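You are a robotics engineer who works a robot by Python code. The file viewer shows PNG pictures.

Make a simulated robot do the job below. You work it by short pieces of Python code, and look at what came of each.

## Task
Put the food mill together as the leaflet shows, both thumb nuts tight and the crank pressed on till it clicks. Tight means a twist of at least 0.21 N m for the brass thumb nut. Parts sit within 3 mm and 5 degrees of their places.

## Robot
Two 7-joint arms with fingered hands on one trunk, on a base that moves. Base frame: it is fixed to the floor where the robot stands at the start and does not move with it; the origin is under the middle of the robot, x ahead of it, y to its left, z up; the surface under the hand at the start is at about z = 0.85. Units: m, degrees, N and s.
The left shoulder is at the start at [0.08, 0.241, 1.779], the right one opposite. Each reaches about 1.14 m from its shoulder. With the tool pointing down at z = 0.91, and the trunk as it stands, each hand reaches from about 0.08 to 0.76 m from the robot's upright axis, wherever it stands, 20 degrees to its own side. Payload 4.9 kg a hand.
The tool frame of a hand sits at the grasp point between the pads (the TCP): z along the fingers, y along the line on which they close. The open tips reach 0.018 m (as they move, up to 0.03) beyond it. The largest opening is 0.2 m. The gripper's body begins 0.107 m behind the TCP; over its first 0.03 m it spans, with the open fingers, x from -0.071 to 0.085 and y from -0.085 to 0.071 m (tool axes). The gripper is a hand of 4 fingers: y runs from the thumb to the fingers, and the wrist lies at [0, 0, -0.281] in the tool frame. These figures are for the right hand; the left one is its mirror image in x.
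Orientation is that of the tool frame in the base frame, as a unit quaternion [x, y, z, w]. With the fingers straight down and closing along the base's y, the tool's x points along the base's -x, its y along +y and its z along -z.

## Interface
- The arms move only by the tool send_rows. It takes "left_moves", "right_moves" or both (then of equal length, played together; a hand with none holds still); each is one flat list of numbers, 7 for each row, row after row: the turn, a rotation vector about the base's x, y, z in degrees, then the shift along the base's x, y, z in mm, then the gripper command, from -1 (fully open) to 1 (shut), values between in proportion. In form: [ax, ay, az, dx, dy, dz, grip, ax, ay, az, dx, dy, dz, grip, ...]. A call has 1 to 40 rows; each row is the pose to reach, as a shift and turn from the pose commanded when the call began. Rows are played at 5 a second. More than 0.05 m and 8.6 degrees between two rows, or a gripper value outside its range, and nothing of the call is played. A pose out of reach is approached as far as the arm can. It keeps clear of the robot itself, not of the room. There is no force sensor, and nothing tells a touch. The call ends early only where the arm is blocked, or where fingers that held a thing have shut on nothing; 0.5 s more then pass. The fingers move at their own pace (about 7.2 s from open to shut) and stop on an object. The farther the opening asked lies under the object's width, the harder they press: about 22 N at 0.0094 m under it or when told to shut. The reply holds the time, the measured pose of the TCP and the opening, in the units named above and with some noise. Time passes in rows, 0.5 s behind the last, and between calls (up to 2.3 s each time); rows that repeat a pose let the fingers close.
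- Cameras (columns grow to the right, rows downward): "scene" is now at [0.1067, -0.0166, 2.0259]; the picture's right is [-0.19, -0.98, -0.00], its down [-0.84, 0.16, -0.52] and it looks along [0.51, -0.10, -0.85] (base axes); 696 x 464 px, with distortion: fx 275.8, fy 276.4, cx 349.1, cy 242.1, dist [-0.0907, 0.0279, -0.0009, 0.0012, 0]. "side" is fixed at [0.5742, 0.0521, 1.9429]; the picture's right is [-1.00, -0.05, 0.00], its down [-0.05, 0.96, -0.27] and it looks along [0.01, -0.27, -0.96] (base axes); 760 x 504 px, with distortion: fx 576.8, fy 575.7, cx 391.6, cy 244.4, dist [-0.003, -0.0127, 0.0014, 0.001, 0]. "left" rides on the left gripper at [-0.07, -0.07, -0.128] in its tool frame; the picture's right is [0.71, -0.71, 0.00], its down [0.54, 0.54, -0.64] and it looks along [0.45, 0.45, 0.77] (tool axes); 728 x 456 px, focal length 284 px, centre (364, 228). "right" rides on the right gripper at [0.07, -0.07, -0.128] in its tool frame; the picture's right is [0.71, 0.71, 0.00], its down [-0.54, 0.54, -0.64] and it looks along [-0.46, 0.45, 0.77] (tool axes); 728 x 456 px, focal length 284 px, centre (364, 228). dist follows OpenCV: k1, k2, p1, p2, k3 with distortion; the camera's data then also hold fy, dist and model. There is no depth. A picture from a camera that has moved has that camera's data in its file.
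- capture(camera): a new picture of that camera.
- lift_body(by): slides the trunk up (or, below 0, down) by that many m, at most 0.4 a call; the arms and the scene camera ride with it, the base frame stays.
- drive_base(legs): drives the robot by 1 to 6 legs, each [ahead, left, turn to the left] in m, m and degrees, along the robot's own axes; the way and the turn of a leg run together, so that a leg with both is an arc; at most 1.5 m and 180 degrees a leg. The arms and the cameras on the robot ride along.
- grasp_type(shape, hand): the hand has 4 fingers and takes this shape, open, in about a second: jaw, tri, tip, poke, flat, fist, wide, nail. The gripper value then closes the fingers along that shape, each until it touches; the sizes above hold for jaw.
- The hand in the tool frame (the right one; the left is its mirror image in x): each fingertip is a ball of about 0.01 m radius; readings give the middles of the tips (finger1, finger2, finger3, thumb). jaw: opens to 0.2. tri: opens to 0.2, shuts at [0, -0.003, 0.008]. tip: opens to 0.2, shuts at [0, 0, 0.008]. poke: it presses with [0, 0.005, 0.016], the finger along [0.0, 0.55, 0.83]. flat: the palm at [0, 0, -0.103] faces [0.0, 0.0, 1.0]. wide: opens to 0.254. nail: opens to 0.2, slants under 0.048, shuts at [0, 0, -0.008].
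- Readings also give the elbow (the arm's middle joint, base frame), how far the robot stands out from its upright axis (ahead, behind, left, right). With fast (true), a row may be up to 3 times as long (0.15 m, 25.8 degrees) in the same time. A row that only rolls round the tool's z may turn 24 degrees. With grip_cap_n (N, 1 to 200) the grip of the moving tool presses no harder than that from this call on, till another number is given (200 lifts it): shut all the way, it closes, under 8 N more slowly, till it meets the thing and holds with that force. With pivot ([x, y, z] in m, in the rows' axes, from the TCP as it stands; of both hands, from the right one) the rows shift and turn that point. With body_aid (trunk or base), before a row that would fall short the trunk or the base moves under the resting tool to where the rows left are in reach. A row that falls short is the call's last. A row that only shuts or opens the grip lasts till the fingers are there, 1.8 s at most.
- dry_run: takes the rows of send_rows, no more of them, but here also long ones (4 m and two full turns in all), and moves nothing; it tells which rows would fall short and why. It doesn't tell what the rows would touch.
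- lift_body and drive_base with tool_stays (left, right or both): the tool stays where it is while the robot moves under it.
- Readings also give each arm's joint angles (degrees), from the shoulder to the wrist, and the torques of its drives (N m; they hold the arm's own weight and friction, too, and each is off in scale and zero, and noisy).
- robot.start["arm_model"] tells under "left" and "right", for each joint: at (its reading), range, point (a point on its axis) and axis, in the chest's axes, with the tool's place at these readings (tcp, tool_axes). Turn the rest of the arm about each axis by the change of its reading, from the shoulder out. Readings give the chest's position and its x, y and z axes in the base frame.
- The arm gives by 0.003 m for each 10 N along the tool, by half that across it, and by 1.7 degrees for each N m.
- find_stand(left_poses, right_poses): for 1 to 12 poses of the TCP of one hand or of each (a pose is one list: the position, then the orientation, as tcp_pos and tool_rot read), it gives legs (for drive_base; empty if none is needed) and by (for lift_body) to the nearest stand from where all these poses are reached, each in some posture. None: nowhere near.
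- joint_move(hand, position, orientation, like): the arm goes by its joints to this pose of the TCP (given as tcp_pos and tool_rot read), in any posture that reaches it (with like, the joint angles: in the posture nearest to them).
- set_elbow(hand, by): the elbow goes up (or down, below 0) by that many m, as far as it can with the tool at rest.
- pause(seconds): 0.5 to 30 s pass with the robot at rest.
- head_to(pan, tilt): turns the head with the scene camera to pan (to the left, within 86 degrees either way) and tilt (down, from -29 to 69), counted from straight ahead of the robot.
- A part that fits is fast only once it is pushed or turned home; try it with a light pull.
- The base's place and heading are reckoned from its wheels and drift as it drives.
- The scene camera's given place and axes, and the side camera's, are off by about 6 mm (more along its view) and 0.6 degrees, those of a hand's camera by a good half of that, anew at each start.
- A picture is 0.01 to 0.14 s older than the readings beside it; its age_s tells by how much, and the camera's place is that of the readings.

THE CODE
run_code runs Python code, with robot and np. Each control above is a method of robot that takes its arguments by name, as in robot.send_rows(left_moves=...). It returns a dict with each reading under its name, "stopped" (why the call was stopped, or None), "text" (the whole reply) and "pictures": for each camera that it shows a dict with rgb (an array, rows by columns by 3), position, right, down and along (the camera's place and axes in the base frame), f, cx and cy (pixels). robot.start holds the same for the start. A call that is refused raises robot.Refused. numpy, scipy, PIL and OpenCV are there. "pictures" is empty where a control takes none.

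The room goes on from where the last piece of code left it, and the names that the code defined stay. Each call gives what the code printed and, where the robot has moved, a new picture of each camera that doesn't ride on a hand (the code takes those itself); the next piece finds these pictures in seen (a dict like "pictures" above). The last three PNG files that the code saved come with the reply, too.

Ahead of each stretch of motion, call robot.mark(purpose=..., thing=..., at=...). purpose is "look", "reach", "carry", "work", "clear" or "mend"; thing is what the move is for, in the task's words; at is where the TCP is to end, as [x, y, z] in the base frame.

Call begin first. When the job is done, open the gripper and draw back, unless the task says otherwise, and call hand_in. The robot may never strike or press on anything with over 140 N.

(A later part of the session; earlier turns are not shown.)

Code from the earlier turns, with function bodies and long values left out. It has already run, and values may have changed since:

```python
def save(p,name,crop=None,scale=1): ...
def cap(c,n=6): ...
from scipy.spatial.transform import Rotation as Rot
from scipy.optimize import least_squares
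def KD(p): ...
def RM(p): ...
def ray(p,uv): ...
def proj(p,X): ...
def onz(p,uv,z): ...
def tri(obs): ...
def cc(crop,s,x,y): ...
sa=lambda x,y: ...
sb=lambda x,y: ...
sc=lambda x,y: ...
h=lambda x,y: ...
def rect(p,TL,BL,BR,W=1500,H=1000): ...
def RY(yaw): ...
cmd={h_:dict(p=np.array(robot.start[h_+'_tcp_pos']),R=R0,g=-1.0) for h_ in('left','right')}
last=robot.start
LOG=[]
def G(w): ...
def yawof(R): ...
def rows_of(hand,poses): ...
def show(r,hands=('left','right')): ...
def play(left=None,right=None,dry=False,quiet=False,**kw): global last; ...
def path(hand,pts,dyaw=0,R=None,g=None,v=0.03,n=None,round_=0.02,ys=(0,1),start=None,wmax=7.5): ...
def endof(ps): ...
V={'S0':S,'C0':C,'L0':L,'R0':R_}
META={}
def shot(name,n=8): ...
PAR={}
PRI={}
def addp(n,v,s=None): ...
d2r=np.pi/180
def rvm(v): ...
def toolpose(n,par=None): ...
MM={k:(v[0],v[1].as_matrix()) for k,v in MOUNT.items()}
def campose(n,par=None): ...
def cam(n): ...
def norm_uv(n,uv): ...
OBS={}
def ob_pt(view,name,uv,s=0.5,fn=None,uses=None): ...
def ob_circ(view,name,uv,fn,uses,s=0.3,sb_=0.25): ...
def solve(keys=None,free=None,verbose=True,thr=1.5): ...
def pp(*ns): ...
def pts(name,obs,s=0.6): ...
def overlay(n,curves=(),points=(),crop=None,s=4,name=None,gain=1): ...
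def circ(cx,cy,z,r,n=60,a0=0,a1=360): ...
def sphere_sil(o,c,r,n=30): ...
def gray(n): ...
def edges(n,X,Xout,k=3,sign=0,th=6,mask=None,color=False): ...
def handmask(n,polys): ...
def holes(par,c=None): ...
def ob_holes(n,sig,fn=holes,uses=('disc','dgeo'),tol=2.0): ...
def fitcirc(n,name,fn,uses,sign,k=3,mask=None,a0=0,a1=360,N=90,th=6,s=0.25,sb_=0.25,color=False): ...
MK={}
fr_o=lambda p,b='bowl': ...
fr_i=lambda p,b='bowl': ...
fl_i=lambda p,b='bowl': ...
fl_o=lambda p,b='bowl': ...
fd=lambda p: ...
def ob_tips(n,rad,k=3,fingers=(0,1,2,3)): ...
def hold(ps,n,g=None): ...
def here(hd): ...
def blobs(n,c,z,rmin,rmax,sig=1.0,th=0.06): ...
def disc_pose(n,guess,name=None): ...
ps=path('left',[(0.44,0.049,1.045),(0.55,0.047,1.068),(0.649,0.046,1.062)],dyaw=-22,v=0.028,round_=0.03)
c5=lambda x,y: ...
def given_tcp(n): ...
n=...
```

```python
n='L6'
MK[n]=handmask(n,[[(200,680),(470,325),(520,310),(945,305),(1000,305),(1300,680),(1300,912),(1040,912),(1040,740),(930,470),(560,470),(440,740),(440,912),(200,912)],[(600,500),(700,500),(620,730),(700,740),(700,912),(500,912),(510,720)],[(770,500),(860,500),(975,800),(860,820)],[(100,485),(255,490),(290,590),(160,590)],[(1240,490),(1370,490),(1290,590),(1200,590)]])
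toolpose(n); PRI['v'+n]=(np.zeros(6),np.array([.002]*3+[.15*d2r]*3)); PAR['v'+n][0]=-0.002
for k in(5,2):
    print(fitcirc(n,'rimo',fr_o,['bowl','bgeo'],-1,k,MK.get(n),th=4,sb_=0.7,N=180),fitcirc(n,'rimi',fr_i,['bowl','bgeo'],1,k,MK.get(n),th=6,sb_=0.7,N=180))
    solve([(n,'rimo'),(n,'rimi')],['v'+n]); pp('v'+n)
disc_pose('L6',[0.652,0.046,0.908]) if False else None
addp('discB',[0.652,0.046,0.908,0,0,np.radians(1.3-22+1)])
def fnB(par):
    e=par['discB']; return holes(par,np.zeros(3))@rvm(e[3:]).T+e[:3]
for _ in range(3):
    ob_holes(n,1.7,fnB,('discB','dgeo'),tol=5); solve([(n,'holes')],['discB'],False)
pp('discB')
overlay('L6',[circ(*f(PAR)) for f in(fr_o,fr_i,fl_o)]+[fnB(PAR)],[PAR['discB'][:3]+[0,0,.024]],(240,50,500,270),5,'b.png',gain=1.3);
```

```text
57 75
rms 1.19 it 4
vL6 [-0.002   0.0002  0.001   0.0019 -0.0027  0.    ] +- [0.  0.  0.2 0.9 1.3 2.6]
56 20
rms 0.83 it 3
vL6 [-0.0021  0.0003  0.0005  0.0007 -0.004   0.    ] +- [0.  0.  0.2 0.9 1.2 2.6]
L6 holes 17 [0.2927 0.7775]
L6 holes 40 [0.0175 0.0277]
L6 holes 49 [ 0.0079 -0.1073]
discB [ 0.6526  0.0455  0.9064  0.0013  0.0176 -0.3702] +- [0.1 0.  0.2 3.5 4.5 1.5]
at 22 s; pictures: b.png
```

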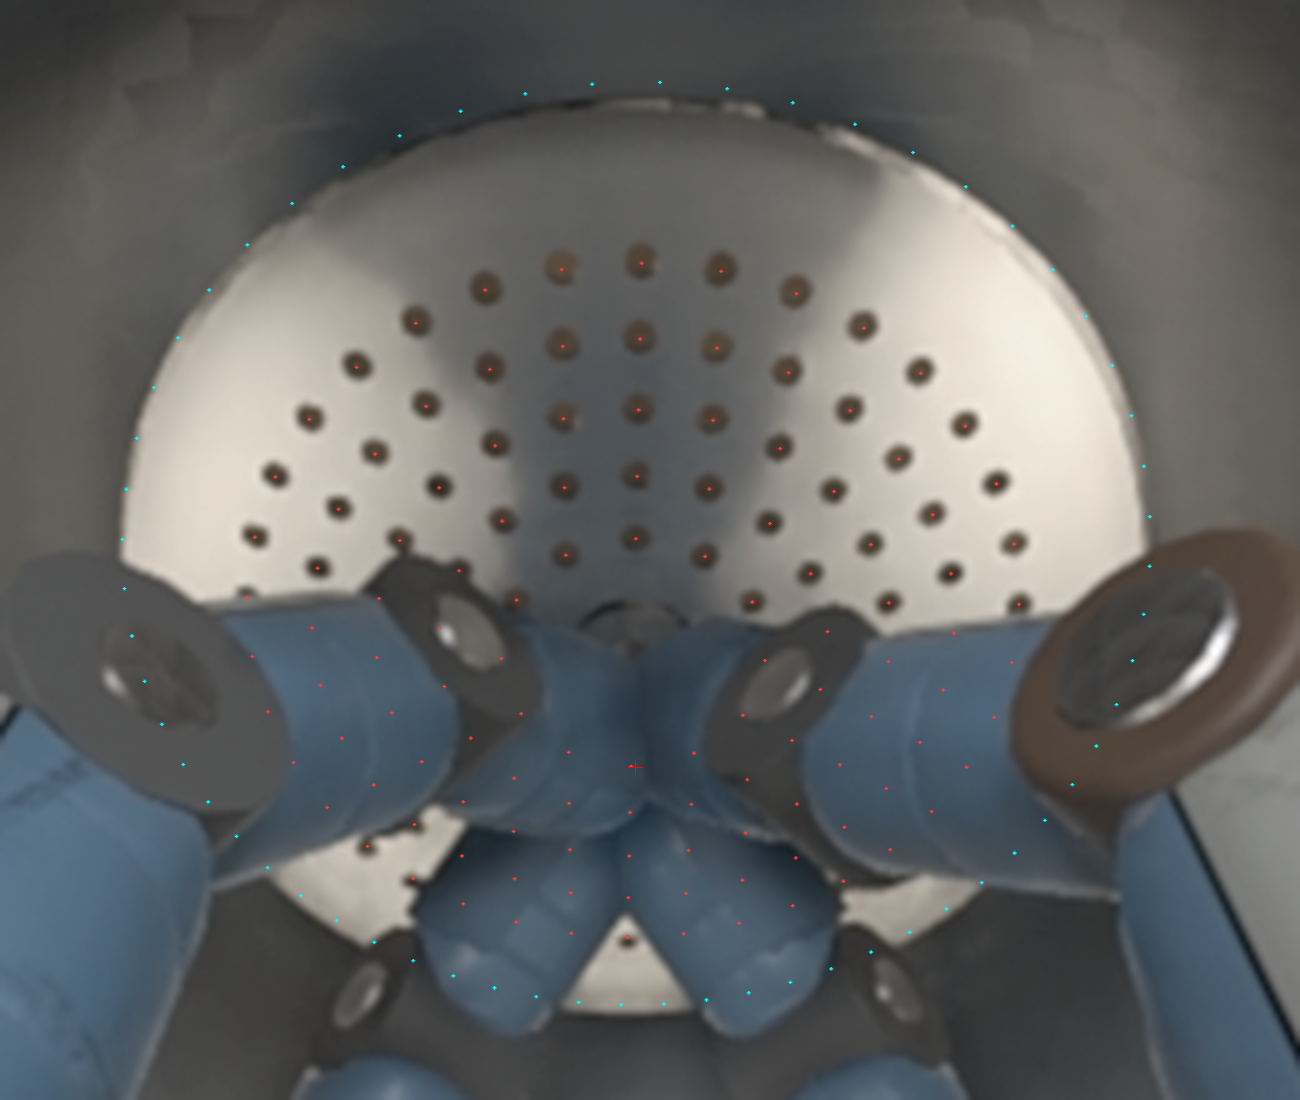

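```python
robot.mark(purpose='clear',thing='sieve disc',at=[0.44,0.22,1.07])
ps=hold(here('left'),1,G(0.02))[1:]
ps=ps+path('left',[(0.6518,0.0435,1.05),(0.44,0.22,1.07)],g=G(0.05),v=0.04,round_=0.025,dyaw=22,ys=(0.3,1))
r=play(left=ps)
shot('S7');shot('C7')
# pose base: mean of reading, camera data and command
TN={'left':np.array([-0.07,-0.07,-0.128]),'right':np.array([0.07,-0.07,-0.128])}
def toolpose(n,par=None):
    par=par or PAR; m=META[n]; hd=m['hand']
    if 'p1' not in m:
        Rg=RM(V[n]).T@MM[hd][1].T; m['pg']=V[n]['position']-Rg@TN[hd]; m['pr']=np.array(m['r'][hd+'_tcp_pos'])
        m['p1']=(m['pg']+m['pr'])/2; m['R1']=Rot.concatenate([Rot.from_matrix(Rg),Rot.from_quat(m['r'][hd+'_tool_rot'])]).mean().as_matrix()
        addp('v'+n,np.zeros(6),np.array([.0007]*3+[.1*d2r]*3))
    e=par.get('v'+n,PAR['v'+n]); return m['p1']+e[:3], rvm(e[3:])@m['R1']
for n in META: toolpose(n)
OBS.pop(('L4','holes'));OBS.pop(('L3','holes'))
PRI['discB']=(np.array([0.652,0.046,0.907,0,0,-0.37]),np.array([1,1,1,.003,.003,1]))
ob_holes('S7',0.8,fnB,('discB','dgeo'))
n='L6'; PAR['vL6'][:3]=[-0.001,0.0003,0.0007]
print(fitcirc(n,'rimo',fr_o,['bowl','bgeo'],-1,4,MK.get(n),th=4,sb_=1,N=180,s=0.5),fitcirc(n,'rimi',fr_i,['bowl','bgeo'],1,6,MK.get(n),th=6,sb_=1,N=180,s=0.5))
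c9=lambda x,y:cc((60,170),9,x,y); c7=lambda x,y:cc((220,130),7,x,y)
pts('bladeHi',{'L5':c9(247,493)},0.7)
pts('shTip',{'S0':sa(331,204),'R0':c7(389,752),'L5':c9(294,1100)},0.7)
pts('shSh',{'R0':c7(401,712),'L5':c9(368,1006),'L6':h(10,778)},0.7)
pts('hubTop',{'R0':c7(459,556),'L5':c9(635,714),'L6':h(113,660)},1)
solve(); pp('mL','mR','mS','disc','discB','dgeo','bowl','bgeo','bladeHi','bladeLo','shTip','shSh','hubTop','blk1','blk2','blk3')
for n,m in META.items(): print(n,'read-cmd',((m['pr']-m['cp'])*1000).round(1),'cam-cmd',((m['pg']-m['cp'])*1000).round(1),'fit-cmd',((toolpose(n)[0]-m['cp'])*1000).round(1))
overlay('S7',[circ(*f(PAR)) for f in(fr_o,fr_i,fl_o)]+[fnB(PAR)],[PAR['discB'][:3]+[0,0,.024]],(265,320,425,490),7,'b.png');
```

```text
t 25.4 stopped None
left pos [0.4378, 0.2207, 1.0699] cmd [0.44 0.22 1.07] ypr [-134.97    0.15    0.06] w 0.0506
   q [-7.2, -12.8, 3.3, 110.8, 0.8, -98.1, -40.9] tq [-0.87, 8.89, 2.07, 11.8, 0.34, -0.17, -0.4] elbow [0.0199, 0.2491, 1.3338]
   tips [[-0.0345, 0.0008, 0.0079], [0.0, 0.0338, 0.0075], [0.0336, 0.0002, 0.0076], [0.0004, -0.0345, 0.0072]]
S7 holes 120 [-0.2235 -0.0278]
58 76
rms 0.39 it 3
  high ('S0', 'blk3') [-1.1  2.1]
  high trL1 [1.7]
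  high trL2 [2.8]
mL [ 0.0005  0.0018  0.0048 -0.0017 -0.0018  0.0037] +- [0.2 0.3 0.4 1.  1.  0.8]
mR [0.0049 0.0005 0.0017 0.004  0.0079 0.0043] +- [0.3 0.4 0.4 1.4 1.4 0.9]
mS [-0.0023  0.0055  0.0085  0.002   0.0006  0.0033] +- [1.6 1.6 1.2 1.5 1.5 1.1]
disc [0.3745 0.0511 0.8505] +- [0.4 0.4 0.7]
discB [ 0.6533  0.0454  0.9058  0.0014  0.0051 -0.3686] +- [0.4 0.3 0.6 2.3 2.5 1.7]
dgeo [ 0.017   0.008  -0.0307  0.064 ] +- [0.  0.  1.3 0.2]
bowl [0.6525 0.0461 0.984 ] +- [0.4 0.3 0.5]
bgeo [0.1029 0.0977 0.0547 0.0648 0.08  ] +- [0.2 0.2 0.2 0.2 0.4]
bladeHi [ 0.646  -0.3509  0.8918] +- [0.8 0.8 1.2]
bladeLo [ 0.6791 -0.372   0.8651] +- [1.3 0.8 2.3]
shTip [ 0.6929 -0.3135  0.9794] +- [0.8 0.9 1. ]
shSh [ 0.6936 -0.3141  0.9644] +- [0.8 1.1 0.8]
hubTop [ 0.6928 -0.3138  0.9083] +- [1.  1.5 1.2]
blk1 [ 0.743  -0.4023  0.8641] +- [1.4 0.9 2.3]
blk2 [ 0.6089 -0.3705  0.8635] +- [0.8 0.9 1.2]
blk3 [ 0.642  -0.2253  0.863 ] +- [1.1 0.9 1.6]
L0 read-cmd [0. 0. 0.] cam-cmd [-0.5  0.9  0.3] fit-cmd [ 1.  -0.7  0.1]
R0 read-cmd [0. 0. 0.] cam-cmd [ 1.2 -0.   1.9] fit-cmd [0.4 0.1 1. ]
R1 read-cmd [-1.8 -0.6  0.6] cam-cmd [-2.  -1.1  1.6] fit-cmd [-1.7 -0.4  1.2]
L1 read-cmd [-0.7 -0.1  0.4] cam-cmd [ 0.6 -1.6 -0.4] fit-cmd [ 0.3 -1.2 -0.3]
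L2 read-cmd [-0.5  1.7  0.5] cam-cmd [-1.   1.4  0.8] fit-cmd [-1.   1.9  0.1]
L3 read-cmd [-0.2  2.3 -0.9] cam-cmd [-1.   1.9 -1.4] fit-cmd [-0.4  2.  -0.9]
L4 read-cmd [0.2 1.1 0.6] cam-cmd [-0.1 -0.4  0.1] fit-cmd [-0.6  0.5  0.2]
L5 read-cmd [ 0.6  2.5 -0.2] cam-cmd [ 0.5  2.7 -0.7] fit-cmd [ 0.3  2.7 -0.1]
L6 read-cmd [ 2.1  1.2 -0.2] cam-cmd [-0.1  1.2 -0.6] fit-cmd [ 0.4  1.4 -0. ]
at 25 s; pictures: scene, side, b.png
```

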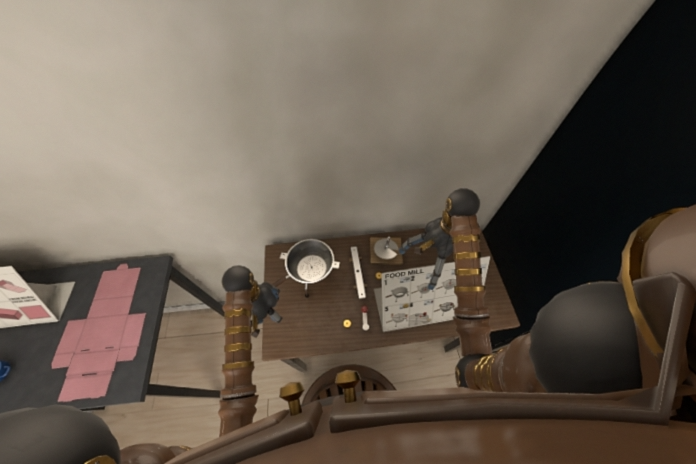

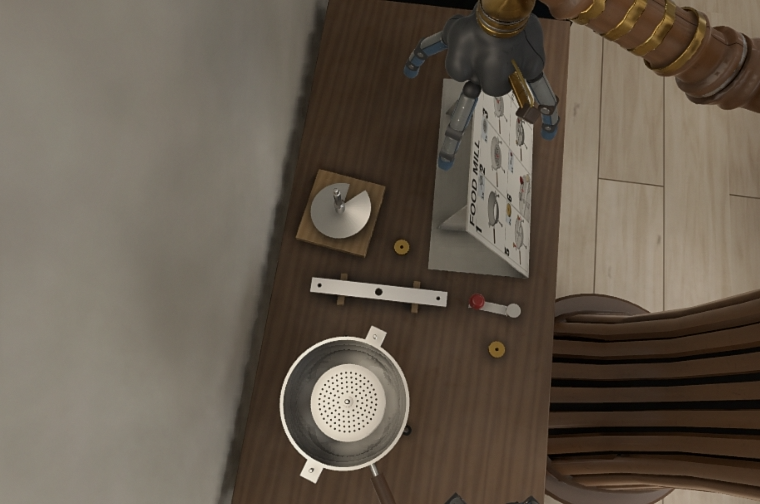

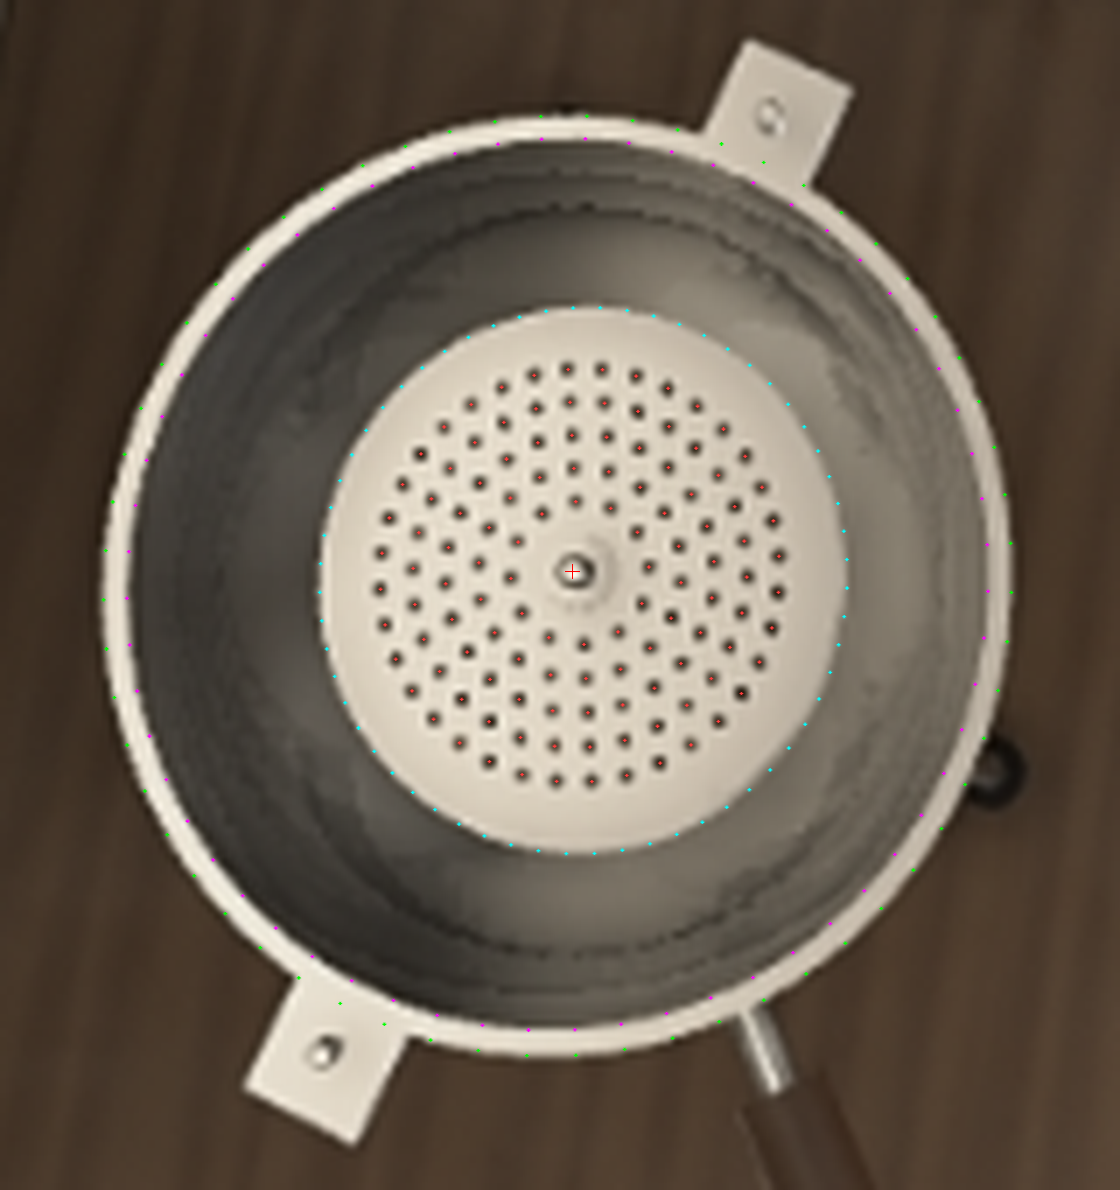

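```python
robot.mark(purpose='reach',thing='blade',at=[0.693,-0.314,0.952])
ps=path('right',[(0.63,-0.335,1.17),(0.691,-0.315,1.09),(0.693,-0.314,1.04)],dyaw=57,g=G(0.07),n=20,round_=0.03)
play(right=ps+path('right',[(0.693,-0.314,0.945)],start=endof(ps)),dry=True)
r=play(right=ps)
shot('R2')
overlay('R2',[],[PAR[k] for k in('shTip','shSh','hubTop','bladeHi','bladeLo','blk1','blk2','blk3','nutF','brC','brF')],None,2,'a.png');
```

```text
24 rows: every row is in reach
right fingertips at the last pose, as now bent (base frame): [[0.635, -0.22, 0.938], [0.785, -0.255, 0.938], [0.75, -0.405, 0.938], [0.599, -0.371, 0.938]]
t 28.5 stopped None
right pos [0.5858, -0.3473, 1.1727] cmd [ 0.693 -0.314  1.04 ] ypr [-92.92   0.07   0.25] w 0.0696
   q [-105.9, -36.1, 90.6, 102.0, 36.8, -99.8, 25.7] tq [0.67, -17.62, 8.99, 11.13, 0.11, 0.04, -0.07] elbow [0.1919, -0.4804, 1.417]
   tips [[0.0444, -0.0003, 0.0083], [0.0004, 0.0434, 0.0087], [-0.0436, -0.0001, 0.0085], [0.0, -0.0446, 0.0089]]
at 29 s; pictures: scene, side, a.png
```

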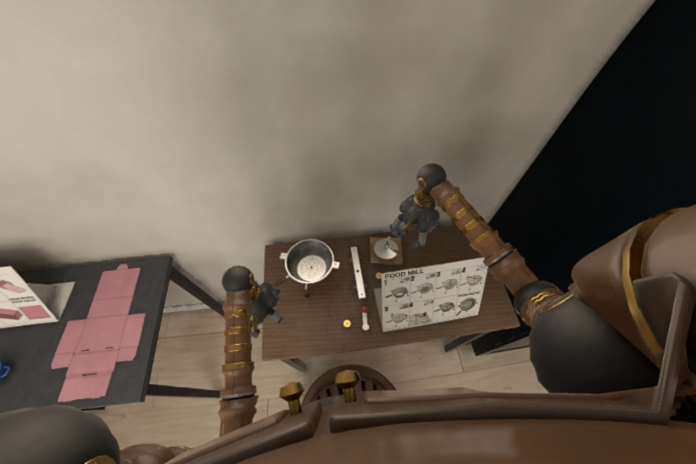

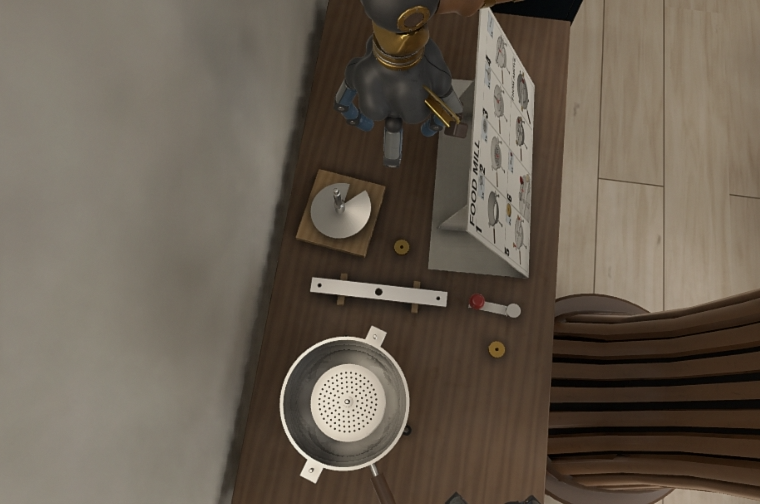

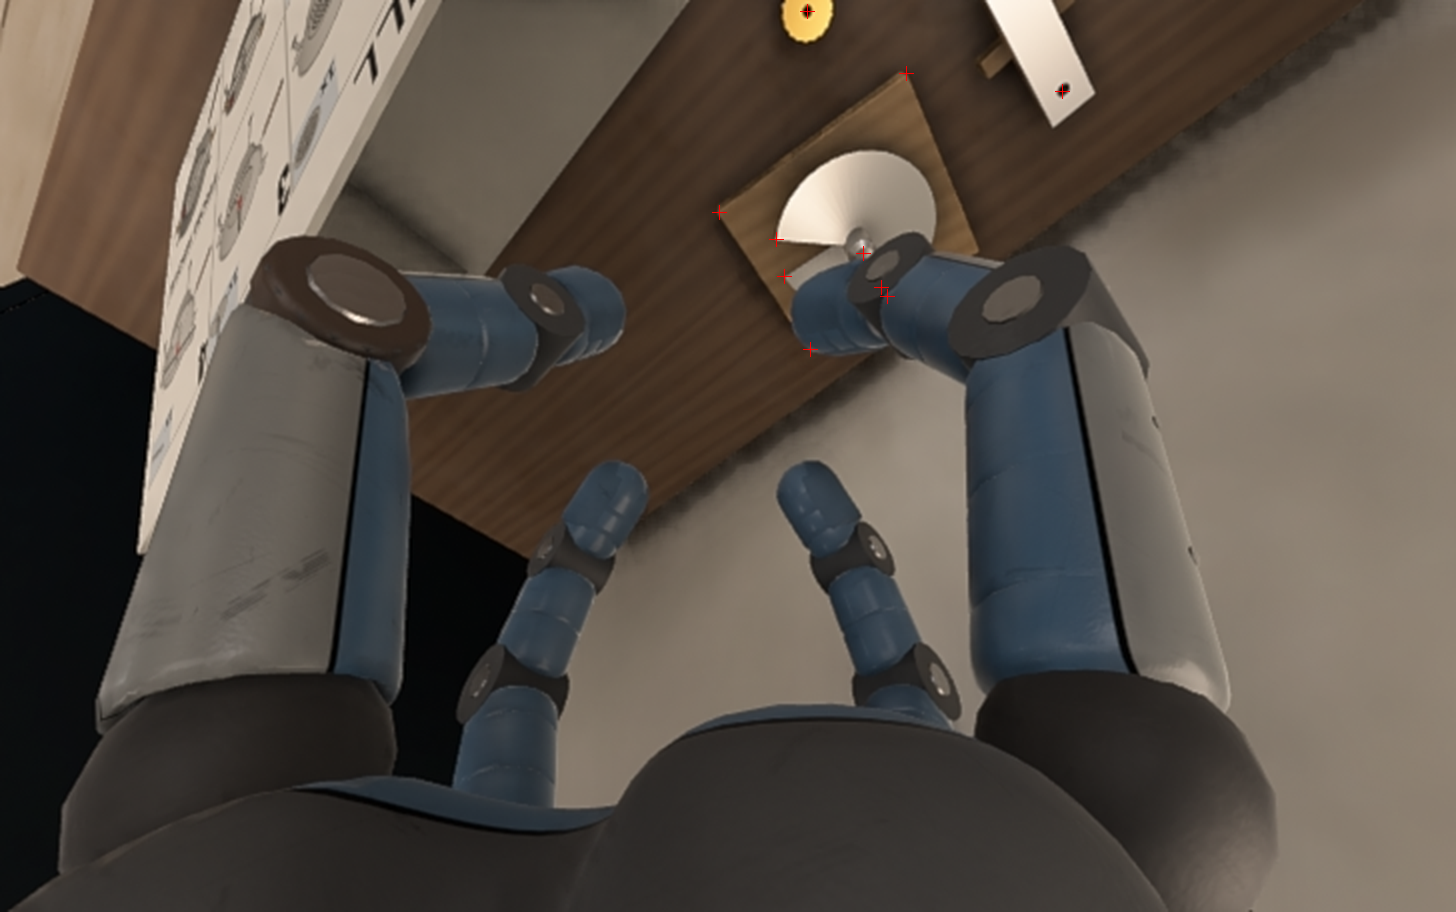

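```python
print(r['text']); print([k for k in r.keys()])
for i,(p,R,g) in enumerate(ps): print(i+1,p,yawof(R)[0].round(1))
save(cap('scene',8),'a.png',(370,250,500,340),10)
```

```text
clock: 28.5
left_tcp_pos: [0.437, 0.2199, 1.07]
left_tool_rot: [0.924, 0.383, -0.001, -0.001]
left_width: 0.0506
left_shape: jaw
left_fingertips: [[-0.0345, 0.0008, 0.0079], [0.0, 0.0338, 0.0075], [0.0336, 0.0002, 0.0076], [0.0004, -0.0345, 0.0072]]
left_joint angles: [-7.2, -12.9, 3.3, 111.0, 0.8, -98.2, -40.8]
left_joint torques: [-0.99, 7.8, 3.2, 10.82, 0.25, -0.02, -0.39]
left_elbow: [0.0218, 0.2519, 1.3347]
right_tcp_pos: [0.5858, -0.3473, 1.1727]
right_tool_rot: [0.725, 0.689, 0.001, -0.002]
right_width: 0.0696
right_shape: jaw
right_fingertips: [[0.0444, -0.0003, 0.0083], [0.0004, 0.0434, 0.0087], [-0.0436, -0.0001, 0.0085], [0.0, -0.0446, 0.0089]]
right_joint angles: [-105.9, -36.1, 90.6, 102.0, 36.8, -99.8, 25.7]
right_joint torques: [0.67, -17.62, 8.99, 11.13, 0.11, 0.04, -0.07]
right_elbow: [0.1919, -0.4804, 1.417]
right hand out of reach, approached as far as the arm can: row 9 (row 9: joint 1 at its end (1 is at the shoulder); short by 0.017 m and 3.0 degrees)
right joints allow a turn about the tool's z of: [150.0, -200.0]
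trunk travel left (down, up): [-0.797, 0.043]
robot x, y, heading: [0.0009, 0.0036, 0.2]
stands out: [0.679, 0.3, 0.326, 0.573]
chest position: [0.0054, -0.0021, 1.7763]
chest axes: [[1.0, 0.0, -0.0026], [0.0, 1.0, 0.0011], [0.0026, -0.0011, 1.0]]
head pan, tilt: [-11.1, 58.5]
['stopped', 'text', 'clock', 'left_tcp_pos', 'left_tool_rot', 'left_width', 'left_shape', 'left_fingertips', 'left_joint angles', 'left_joint torques', 'left_elbow', 'right_tcp_pos', 'right_tool_rot', 'right_width', 'right_shape', 'right_fingertips', 'right_joint angles', 'right_joint torques', 'right_elbow', 'right hand out of reach, approached as far as the arm can', "right joints allow a turn about the tool's z of", 'trunk travel left (down, up)', 'robot x, y, heading', 'stands out', 'chest position', 'chest axes', 'head pan, tilt', 'pictures']
1 [ 0.4787 -0.3823  1.1889] -113.4
2 [ 0.4895 -0.3789  1.1876] -111.4
3 [ 0.5021 -0.375   1.186 ] -109.0
4 [ 0.5163 -0.3705  1.1842] -106.3
5 [ 0.5319 -0.3657  1.1823] -103.4
6 [ 0.5486 -0.3604  1.1802] -100.3
7 [ 0.5662 -0.3549  1.1779] -97.0
8 [ 0.5843 -0.3493  1.1752] -93.6
9 [ 0.6023 -0.3436  1.1715] -90.1
10 [ 0.6194 -0.3382  1.1654] -86.5
11 [ 0.6347 -0.3334  1.1561] -82.9
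12 [ 0.6481 -0.329   1.1437] -79.4
13 [ 0.6599 -0.3252  1.1297] -76.0
14 [ 0.6703 -0.3218  1.1151] -72.7
15 [ 0.6787 -0.319   1.1006] -69.6
16 [ 0.6847 -0.317   1.0863] -66.7
17 [ 0.6886 -0.3156  1.0726] -64.0
18 [ 0.6908 -0.3148  1.06  ] -61.6
19 [ 0.6921 -0.3143  1.049 ] -59.6
20 [ 0.693 -0.314  1.04 ] -58.0
at 29 s; pictures: a.png
```

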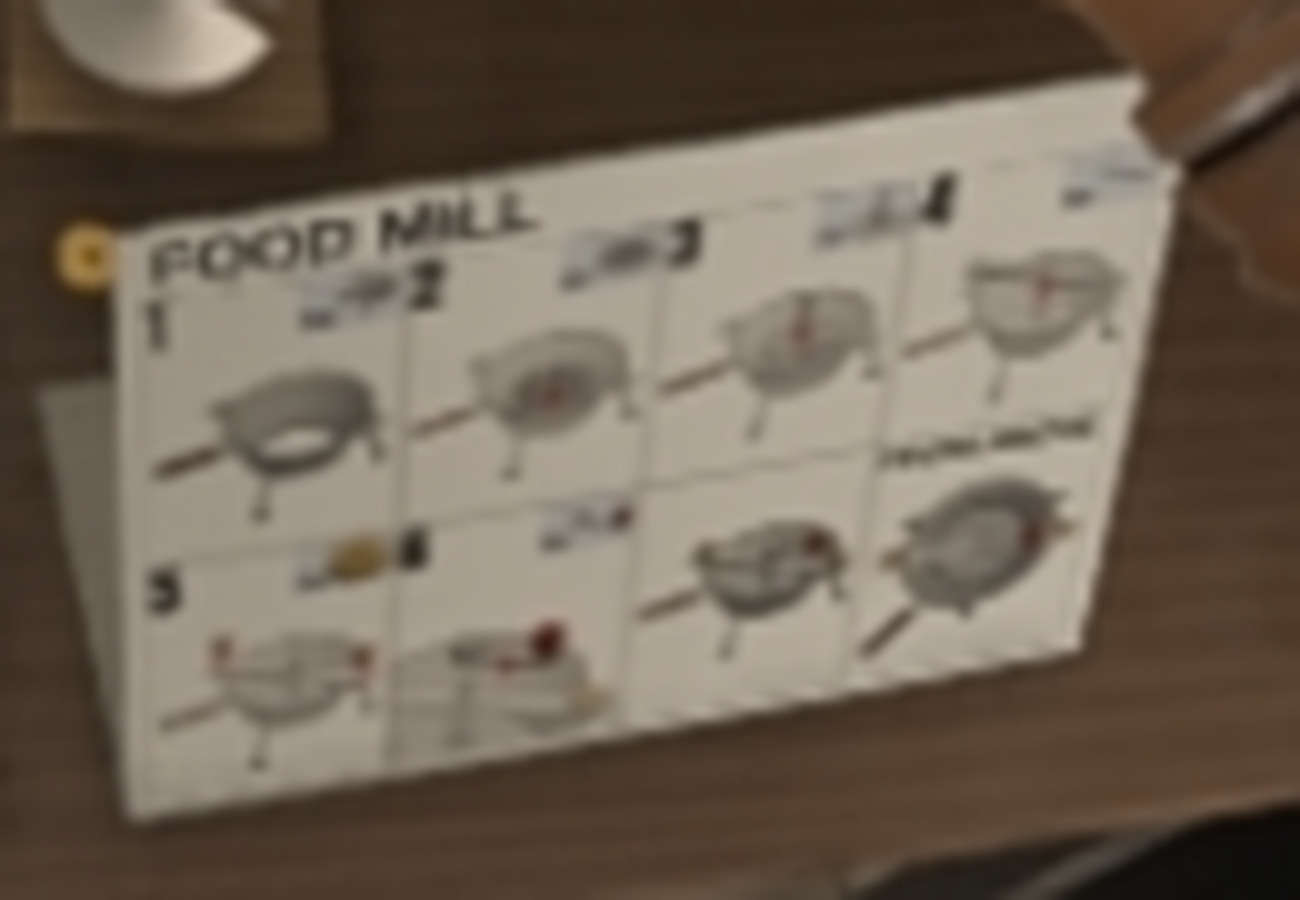

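```python
AM=robot.start['arm_model']
def fk(hd,q,r=None):
    r=r or last; m=AM[hd]; T=np.eye(3);t=np.zeros(3);J=[]
    for i in range(7):
        p=np.array(m['point'][i]);a=np.array(m['axis'][i]);a=a/np.linalg.norm(a); J.append(T@p+t)
        Ri=rvm(a*np.radians(q[i]-m['at'][i])); t=t+T@(p-Ri@p); T=T@Ri
    Cx=np.array(r['chest axes']).T; c=np.array(r['chest position'])
    return c+Cx@(T@np.array(m['tcp'])+t), Cx@T@np.array(m['tool_axes']).T, c+np.array(J)@Cx.T
def ik(hd,p,R,like,w=0.00005,r=None):
    rg=np.array(AM[hd]['range']); Rm=R.as_matrix()
    def f(q):
        a,b,_=fk(hd,q,r); return np.r_[a-p,0.3*Rot.from_matrix(b@Rm.T).as_rotvec(),w*(q-like)]
    s=least_squares(f,np.clip(like,rg[:,0]+1,rg[:,1]-1),bounds=(rg[:,0],rg[:,1])); return s.x,np.linalg.norm(s.fun[:6])
q0=np.array(last['right_joint angles']); print(fk('right',q0)[0],fk('right',q0)[2][3])
cmd['right']=dict(p=np.array(last['right_tcp_pos']),R=RY(-93),g=G(0.07)); META['R2']['cp']=cmd['right']['p'].copy()
for tgt in([0.693,-0.314,1.06],[0.66,-0.32,1.10]):
  for like in([0,20,0,80,0,-100,-30],[-30,20,40,80,10,-100,-30],[-10,20,20,80,10,-100,-30],[20,20,-15,80,0,-100,-30]):
    q1,e=ik('right',np.array(tgt),RY(-58),np.array(like,float)); print(tgt,q1.round(0),round(e,4))
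    for s in np.linspace(0,1,7)[1:-1]:
        a,b,J=fk('right',q0+(q1-q0)*s); print('    ',a.round(3),'tilt',np.degrees(np.arccos(-b[2,2])).round(0),'elbow',J[3].round(2),'wrist',J[5].round(2))
```

```text
[ 0.5832 -0.3472  1.1743] [ 0.1919 -0.483   1.4157]
[0.693, -0.314, 1.06] [  6.  22.   1.  69.  -0. -91. -39.] 0.0
     [ 0.47  -0.344  1.055] tilt 10.0 elbow [ 0.11 -0.43  1.37] wrist [ 0.52 -0.36  1.33]
     [ 0.404 -0.28   0.983] tilt 17.0 elbow [ 0.07 -0.36  1.34] wrist [ 0.48 -0.32  1.25]
     [ 0.411 -0.203  0.956] tilt 20.0 elbow [ 0.09 -0.28  1.33] wrist [ 0.49 -0.26  1.22]
     [ 0.485 -0.163  0.966] tilt 18.0 elbow [ 0.14 -0.23  1.33] wrist [ 0.54 -0.23  1.23]
     [ 0.593 -0.195  1.003] tilt 11.0 elbow [ 0.21 -0.22  1.35] wrist [ 0.62 -0.24  1.28]
[0.693, -0.314, 1.06] [-14.  24.  33.  69. -13. -90. -48.] 0.0
     [ 0.499 -0.358  1.07 ] tilt 7.0 elbow [ 0.12 -0.43  1.37] wrist [ 0.53 -0.37  1.35]
     [ 0.446 -0.321  0.999] tilt 12.0 elbow [ 0.09 -0.36  1.34] wrist [ 0.5  -0.34  1.27]
     [ 0.445 -0.266  0.964] tilt 14.0 elbow [ 0.1  -0.28  1.33] wrist [ 0.5  -0.3   1.24]
     [ 0.498 -0.228  0.964] tilt 13.0 elbow [ 0.14 -0.22  1.33] wrist [ 0.55 -0.27  1.24]
     [ 0.591 -0.238  0.997] tilt 8.0 elbow [ 0.21 -0.2   1.35] wrist [ 0.62 -0.27  1.27]
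[0.693, -0.314, 1.06] [ -3.  22.  15.  69.  -6. -91. -43.] 0.0
     [ 0.483 -0.351  1.061] tilt 9.0 elbow [ 0.12 -0.43  1.37] wrist [ 0.52 -0.36  1.34]
     [ 0.422 -0.299  0.989] tilt 15.0 elbow [ 0.08 -0.36  1.34] wrist [ 0.49 -0.33  1.26]
     [ 0.424 -0.232  0.958] tilt 17.0 elbow [ 0.09 -0.28  1.33] wrist [ 0.49 -0.28  1.23]
     [ 0.488 -0.193  0.964] tilt 15.0 elbow [ 0.14 -0.23  1.33] wrist [ 0.54 -0.25  1.23]
     [ 0.59  -0.215  0.999] tilt 10.0 elbow [ 0.21 -0.21  1.35] wrist [ 0.62 -0.25  1.28]
[0.693, -0.314, 1.06] [ 17.  22. -16.  69.   6. -91. -35.] 0.0
     [ 0.454 -0.332  1.047] tilt 12.0 elbow [ 0.1  -0.43  1.37] wrist [ 0.51 -0.35  1.32]
     [ 0.384 -0.249  0.977] tilt 20.0 elbow [ 0.07 -0.35  1.34] wrist [ 0.47 -0.3   1.24]
     [ 0.4   -0.159  0.958] tilt 23.0 elbow [ 0.08 -0.27  1.33] wrist [ 0.48 -0.23  1.22]
     [ 0.487 -0.12   0.975] tilt 20.0 elbow [ 0.14 -0.23  1.33] wrist [ 0.54 -0.2   1.24]
     [ 0.602 -0.169  1.012] tilt 13.0 elbow [ 0.22 -0.23  1.35] wrist [ 0.63 -0.22  1.29]
[0.66, -0.32, 1.1] [  6.  17.   2.  81.  -1. -98. -40.] 0.0
     [ 0.472 -0.348  1.069] tilt 9.0 elbow [ 0.11 -0.44  1.37] wrist [ 0.52 -0.36  1.35]
     [ 0.408 -0.293  1.008] tilt 16.0 elbow [ 0.07 -0.37  1.35] wrist [ 0.48 -0.32  1.28]
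     [ 0.41  -0.226  0.987] tilt 18.0 elbow [ 0.07 -0.29  1.33] wrist [ 0.48 -0.28  1.25]
     [ 0.474 -0.191  1.001] tilt 16.0 elbow [ 0.12 -0.24  1.33] wrist [ 0.53 -0.25  1.27]
     [ 0.57  -0.219  1.041] tilt 10.0 elbow [ 0.18 -0.23  1.34] wrist [ 0.6  -0.26  1.32]
[0.66, -0.32, 1.1] [-18.  20.  35.  81. -11. -98. -49.] 0.0
     [ 0.504 -0.358  1.086] tilt 6.0 elbow [ 0.12 -0.44  1.37] wrist [ 0.53 -0.36  1.36]
     [ 0.454 -0.327  1.027] tilt 10.0 elbow [ 0.09 -0.37  1.35] wrist [ 0.5  -0.34  1.3 ]
     [ 0.45  -0.282  1.   ] tilt 12.0 elbow [ 0.09 -0.3   1.33] wrist [ 0.5  -0.31  1.27]
     [ 0.494 -0.251  1.005] tilt 11.0 elbow [ 0.13 -0.24  1.33] wrist [ 0.54 -0.28  1.28]
     [ 0.572 -0.258  1.038] tilt 7.0 elbow [ 0.19 -0.21  1.34] wrist [ 0.59 -0.28  1.32]
[0.66, -0.32, 1.1] [ -4.  18.  16.  81.  -5. -98. -44.] 0.0
     [ 0.486 -0.353  1.076] tilt 8.0 elbow [ 0.12 -0.44  1.37] wrist [ 0.52 -0.36  1.35]
     [ 0.427 -0.31   1.016] tilt 13.0 elbow [ 0.08 -0.37  1.35] wrist [ 0.49 -0.33  1.29]
     [ 0.426 -0.253  0.992] tilt 15.0 elbow [ 0.08 -0.3   1.33] wrist [ 0.49 -0.29  1.26]
     [ 0.48  -0.219  1.001] tilt 14.0 elbow [ 0.12 -0.24  1.33] wrist [ 0.53 -0.26  1.27]
     [ 0.569 -0.237  1.038] tilt 9.0 elbow [ 0.18 -0.22  1.34] wrist [ 0.59 -0.27  1.32]
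[0.66, -0.32, 1.1] [ 19.  18. -16.  81.   5. -98. -36.] 0.0
     [ 0.456 -0.339  1.06 ] tilt 11.0 elbow [ 0.1  -0.44  1.37] wrist [ 0.51 -0.35  1.34]
     [ 0.386 -0.267  1.   ] tilt 18.0 elbow [ 0.06 -0.36  1.34] wrist [ 0.46 -0.31  1.27]
     [ 0.397 -0.186  0.986] tilt 21.0 elbow [ 0.07 -0.29  1.33] wrist [ 0.47 -0.25  1.25]
     [ 0.474 -0.151  1.007] tilt 19.0 elbow [ 0.12 -0.24  1.33] wrist [ 0.53 -0.22  1.27]
     [ 0.578 -0.194  1.049] tilt 12.0 elbow [ 0.19 -0.24  1.34] wrist [ 0.6  -0.24  1.32]
at 29 s; pictures: none, as the robot has not moved
```

```python
play(right=path('right',[(0.65,-0.33,1.13),(0.693,-0.314,1.04)],dyaw=35),dry=True)
for tgt in([0.40,-0.31,1.17],[0.43,-0.32,1.17],[0.45,-0.32,1.17],[0.47,-0.33,1.17]):
    for like in([15,-5,0,120,0,-110,0],[-20,-5,35,120,0,-110,0],[-60,-10,75,120,0,-110,0]):
        q1,e=ik('right',np.array(tgt),RY(-90),np.array(like,float)); print(tgt,q1.round(0),round(e,4),fk('right',q1)[2][3])
ps=path('right',[(0.43,-0.32,1.17)],dyaw=8)
play(right=ps,dry=True)
play(right=ps+path('right',[(0.60,-0.32,1.165),(0.691,-0.315,1.09),(0.693,-0.314,1.04)],dyaw=27,start=endof(ps)),dry=True)
```

```text
8 rows: right hand would fall short: row 1, 2, 3, 4, 5, 6, 7, 8 (row 1: joint 1 at its end (1 is at the shoulder); short by 0.015 m and 3.0 degrees; another posture of the arm reaches the last pose; with body_aid the robot looks for a place from which the rows are in reach)
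right fingertips at the last pose, as now bent (base frame): [[0.669, -0.275, 1.035], [0.73, -0.289, 1.035], [0.716, -0.349, 1.035], [0.655, -0.336, 1.035]]
[0.4, -0.31, 1.17] [  12.  -14.    0.  126.    0. -112.  -12.] 0.0 [ 0.0111 -0.2264  1.3329]
[0.4, -0.31, 1.17] [ -22.  -17.   28.  126.    8. -112.   -2.] 0.0 [ 0.0013 -0.2934  1.3375]
[0.4, -0.31, 1.17] [ -51.  -25.   47.  126.   19. -108.   12.] 0.0 [ 0.0026 -0.3844  1.3581]
[0.43, -0.32, 1.17] [  13.  -10.    0.  123.    0. -113.  -13.] 0.0 [ 0.0432 -0.2325  1.329 ]
[0.43, -0.32, 1.17] [ -23.  -12.   31.  123.    7. -112.   -5.] 0.0 [ 0.0344 -0.2825  1.3317]
[0.43, -0.32, 1.17] [ -54.  -20.   54.  123.   17. -110.    8.] 0.0 [ 0.0307 -0.3653  1.3479]
[0.45, -0.32, 1.17] [  13.   -8.   -1.  120.   -0. -113.  -12.] 0.0 [ 0.0627 -0.2364  1.3278]
[0.45, -0.32, 1.17] [ -23.   -9.   31.  120.    5. -113.   -6.] 0.0 [ 0.056  -0.2743  1.3294]
[0.45, -0.32, 1.17] [ -57.  -17.   58.  120.   15. -111.    6.] 0.0 [ 0.0508 -0.3491  1.3417]
[0.47, -0.33, 1.17] [  13.   -5.   -0.  118.   -0. -113.  -13.] 0.0 [ 0.084  -0.2413  1.3275]
[0.47, -0.33, 1.17] [ -23.   -6.   33.  118.    3. -113.   -9.] 0.0 [ 0.079  -0.2655  1.3282]
[0.47, -0.33, 1.17] [ -60.  -13.   64.  118.   12. -112.    1.] 0.0 [ 0.0713 -0.3287  1.3363]
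7 rows: every row is in reach
right fingertips at the last pose, as now bent (base frame): [[0.426, -0.274, 1.165], [0.474, -0.314, 1.165], [0.434, -0.362, 1.165], [0.385, -0.322, 1.165]]
21 rows: right hand would fall short: row 14, 15, 16, 17, 18, 19, 20, 21 (row 14: joint 1 at its end (1 is at the shoulder); short by 0.021 m and 2.0 degrees; another posture of the arm reaches the last pose; with body_aid the robot looks for a place from which the rows are in reach)
right fingertips at the last pose, as now bent (base frame): [[0.669, -0.275, 1.035], [0.73, -0.289, 1.035], [0.716, -0.349, 1.035], [0.655, -0.336, 1.035]]
at 29 s; pictures: scene, side
```

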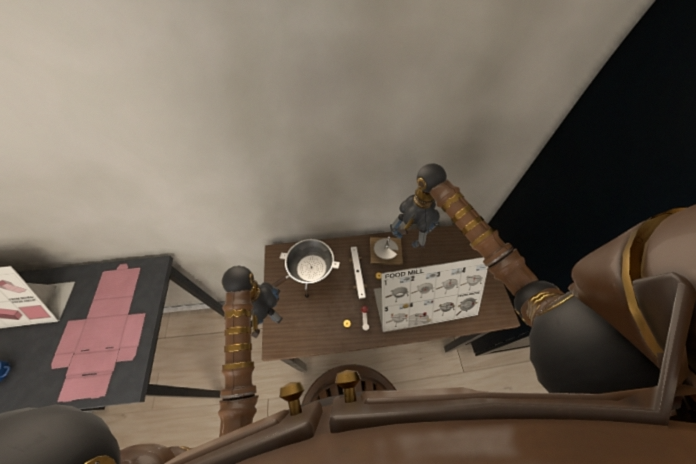

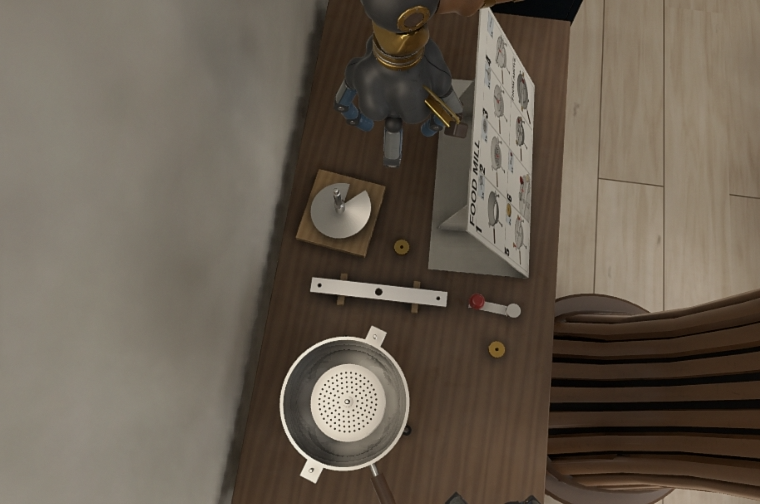

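```python
_play=play
def play(left=None,right=None,**kw):
    r=_play(left=left,right=right,**kw)
    if r:
        for k in r:
            if k not in robot.start and 'joints allow' not in k: print('!!! NOTE',k,r[k])
    return r
robot.mark(purpose='mend',thing='blade',at=[0.47,-0.33,1.172])
r=play(right=path('right',[(0.47,-0.33,1.172)],dyaw=8,v=0.022))
q0=np.array(last['right_joint angles'])
for tgt in([0.47,-0.33,1.175],[0.53,-0.328,1.175],[0.60,-0.325,1.175]):
  for like in([10,5,0,110,0,-110,-20],[-10,5,25,110,0,-110,-20]):
    q1,e=ik('right',np.array(tgt),RY(-78),np.array(like,float)); print(tgt,q1.round(0),round(e,4))
    for s in np.linspace(0,1,5)[1:-1]:
        a,b,J=fk('right',q0+(q1-q0)*s); print('    ',a.round(3),'tilt',np.degrees(np.arccos(-b[2,2])).round(0),'elbow',J[3].round(2))
```

```text
t 30.4 stopped None
right pos [0.4707, -0.3275, 1.1737] cmd [ 0.47  -0.33   1.172] ypr [-84.89  -0.15   0.33] w 0.0696
   q [-83.6, -35.9, 68.7, 118.5, 34.0, -101.3, 21.9] tq [0.17, -11.29, 8.32, 10.89, 0.13, -0.08, -0.1] elbow [0.0905, -0.4921, 1.4075]
   tips [[0.0444, -0.0003, 0.0083], [0.0004, 0.0434, 0.0087], [-0.0436, -0.0001, 0.0085], [0.0, -0.0446, 0.0089]]
[0.47, -0.33, 1.175] [  11.   -4.    2.  118.    0. -113.  -25.] 0.0
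     [ 0.388 -0.316  1.123] tilt 6.0 elbow [ 0.01 -0.42  1.37]
     [ 0.373 -0.282  1.11 ] tilt 8.0 elbow [-0.01 -0.33  1.35]
     [ 0.413 -0.277  1.131] tilt 6.0 elbow [ 0.03 -0.27  1.33]
[0.47, -0.33, 1.175] [ -12.   -5.   23.  118.    2. -113.  -22.] 0.0
     [ 0.414 -0.322  1.138] tilt 4.0 elbow [ 0.03 -0.43  1.37]
     [ 0.401 -0.304  1.126] tilt 5.0 elbow [ 0.01 -0.36  1.35]
     [ 0.426 -0.3    1.139] tilt 4.0 elbow [ 0.03 -0.29  1.34]
[0.53, -0.328, 1.175] [  11.    3.    0.  110.   -0. -113.  -23.] 0.0
     [ 0.392 -0.301  1.113] tilt 7.0 elbow [ 0.02 -0.41  1.37]
     [ 0.393 -0.256  1.098] tilt 10.0 elbow [ 0.02 -0.32  1.34]
     [ 0.455 -0.254  1.123] tilt 7.0 elbow [ 0.07 -0.26  1.33]
[0.53, -0.328, 1.175] [ -11.    3.   23.  110.   -1. -113.  -24.] 0.0
     [ 0.419 -0.313  1.127] tilt 4.0 elbow [ 0.04 -0.42  1.37]
     [ 0.42  -0.286  1.112] tilt 6.0 elbow [ 0.03 -0.33  1.34]
     [ 0.465 -0.283  1.129] tilt 5.0 elbow [ 0.07 -0.27  1.33]
[0.6, -0.325, 1.175] [  10.   11.   -1.   99.    0. -111.  -21.] 0.0
     [ 0.397 -0.283  1.1  ] tilt 9.0 elbow [ 0.03 -0.4   1.36]
     [ 0.416 -0.225  1.082] tilt 12.0 elbow [ 0.04 -0.3   1.34]
     [ 0.504 -0.226  1.112] tilt 9.0 elbow [ 0.12 -0.24  1.33]
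[0.6, -0.325, 1.175] [ -10.   12.   22.   99.   -5. -110.  -26.] 0.0
     [ 0.423 -0.301  1.113] tilt 6.0 elbow [ 0.04 -0.4   1.36]
     [ 0.44  -0.263  1.092] tilt 8.0 elbow [ 0.06 -0.31  1.34]
     [ 0.511 -0.26   1.114] tilt 6.0 elbow [ 0.12 -0.24  1.33]
at 30 s; pictures: scene, side
```

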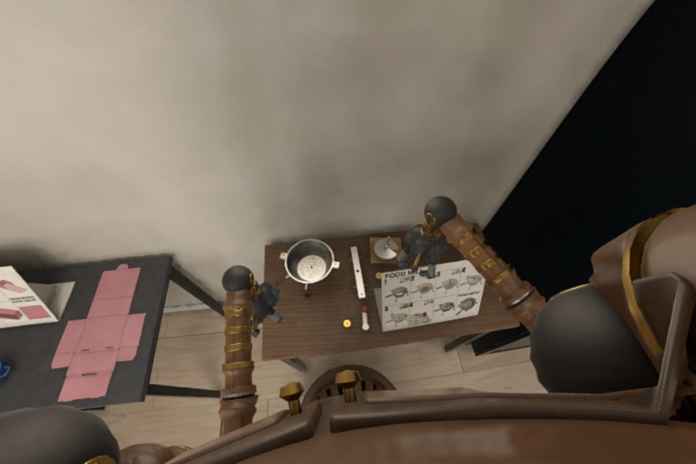

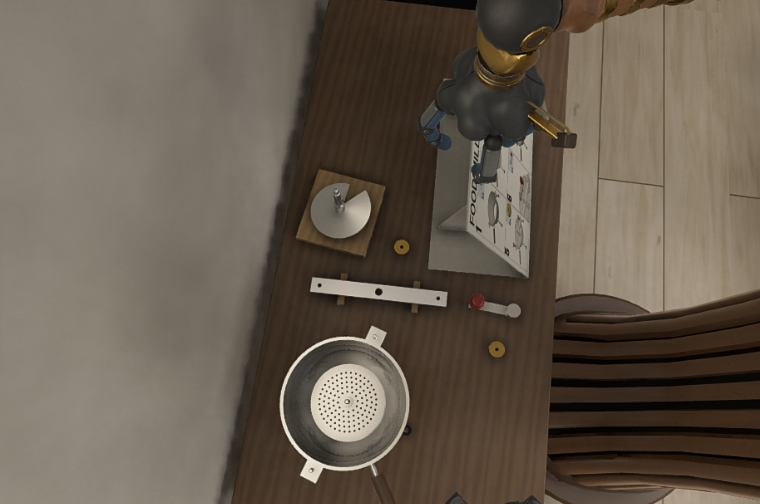

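```python
r=robot.set_elbow(hand='right',by=-0.09); last=r; LOG.append(r); show(r,['right']); print([(k,r[k]) for k in r if k not in robot.start])
ps=path('right',[(0.62,-0.322,1.165),(0.691,-0.316,1.09),(0.693,-0.316,1.035)],dyaw=27,g=G(0.05),round_=0.03)
play(right=ps,dry=True)
```

```text
t 32.8 stopped None
right pos [0.4709, -0.3278, 1.1741] cmd [ 0.47  -0.33   1.172] ypr [-84.73   0.09   0.24] w 0.0696
   q [-45.1, -8.6, 52.6, 118.5, 7.6, -113.0, -9.3] tq [0.09, 4.65, 2.19, 12.56, -0.05, -0.14, -0.03] elbow [0.0727, -0.2931, 1.3354]
   tips [[0.0447, -0.0001, 0.0087], [0.0004, 0.0434, 0.0087], [-0.0436, -0.0001, 0.0085], [0.0, -0.0446, 0.0089]]
[]
13 rows: every row is in reach
right fingertips at the last pose, as now bent (base frame): [[0.669, -0.276, 1.03], [0.73, -0.291, 1.03], [0.716, -0.351, 1.03], [0.655, -0.338, 1.03]]
at 33 s; pictures: scene, side
```

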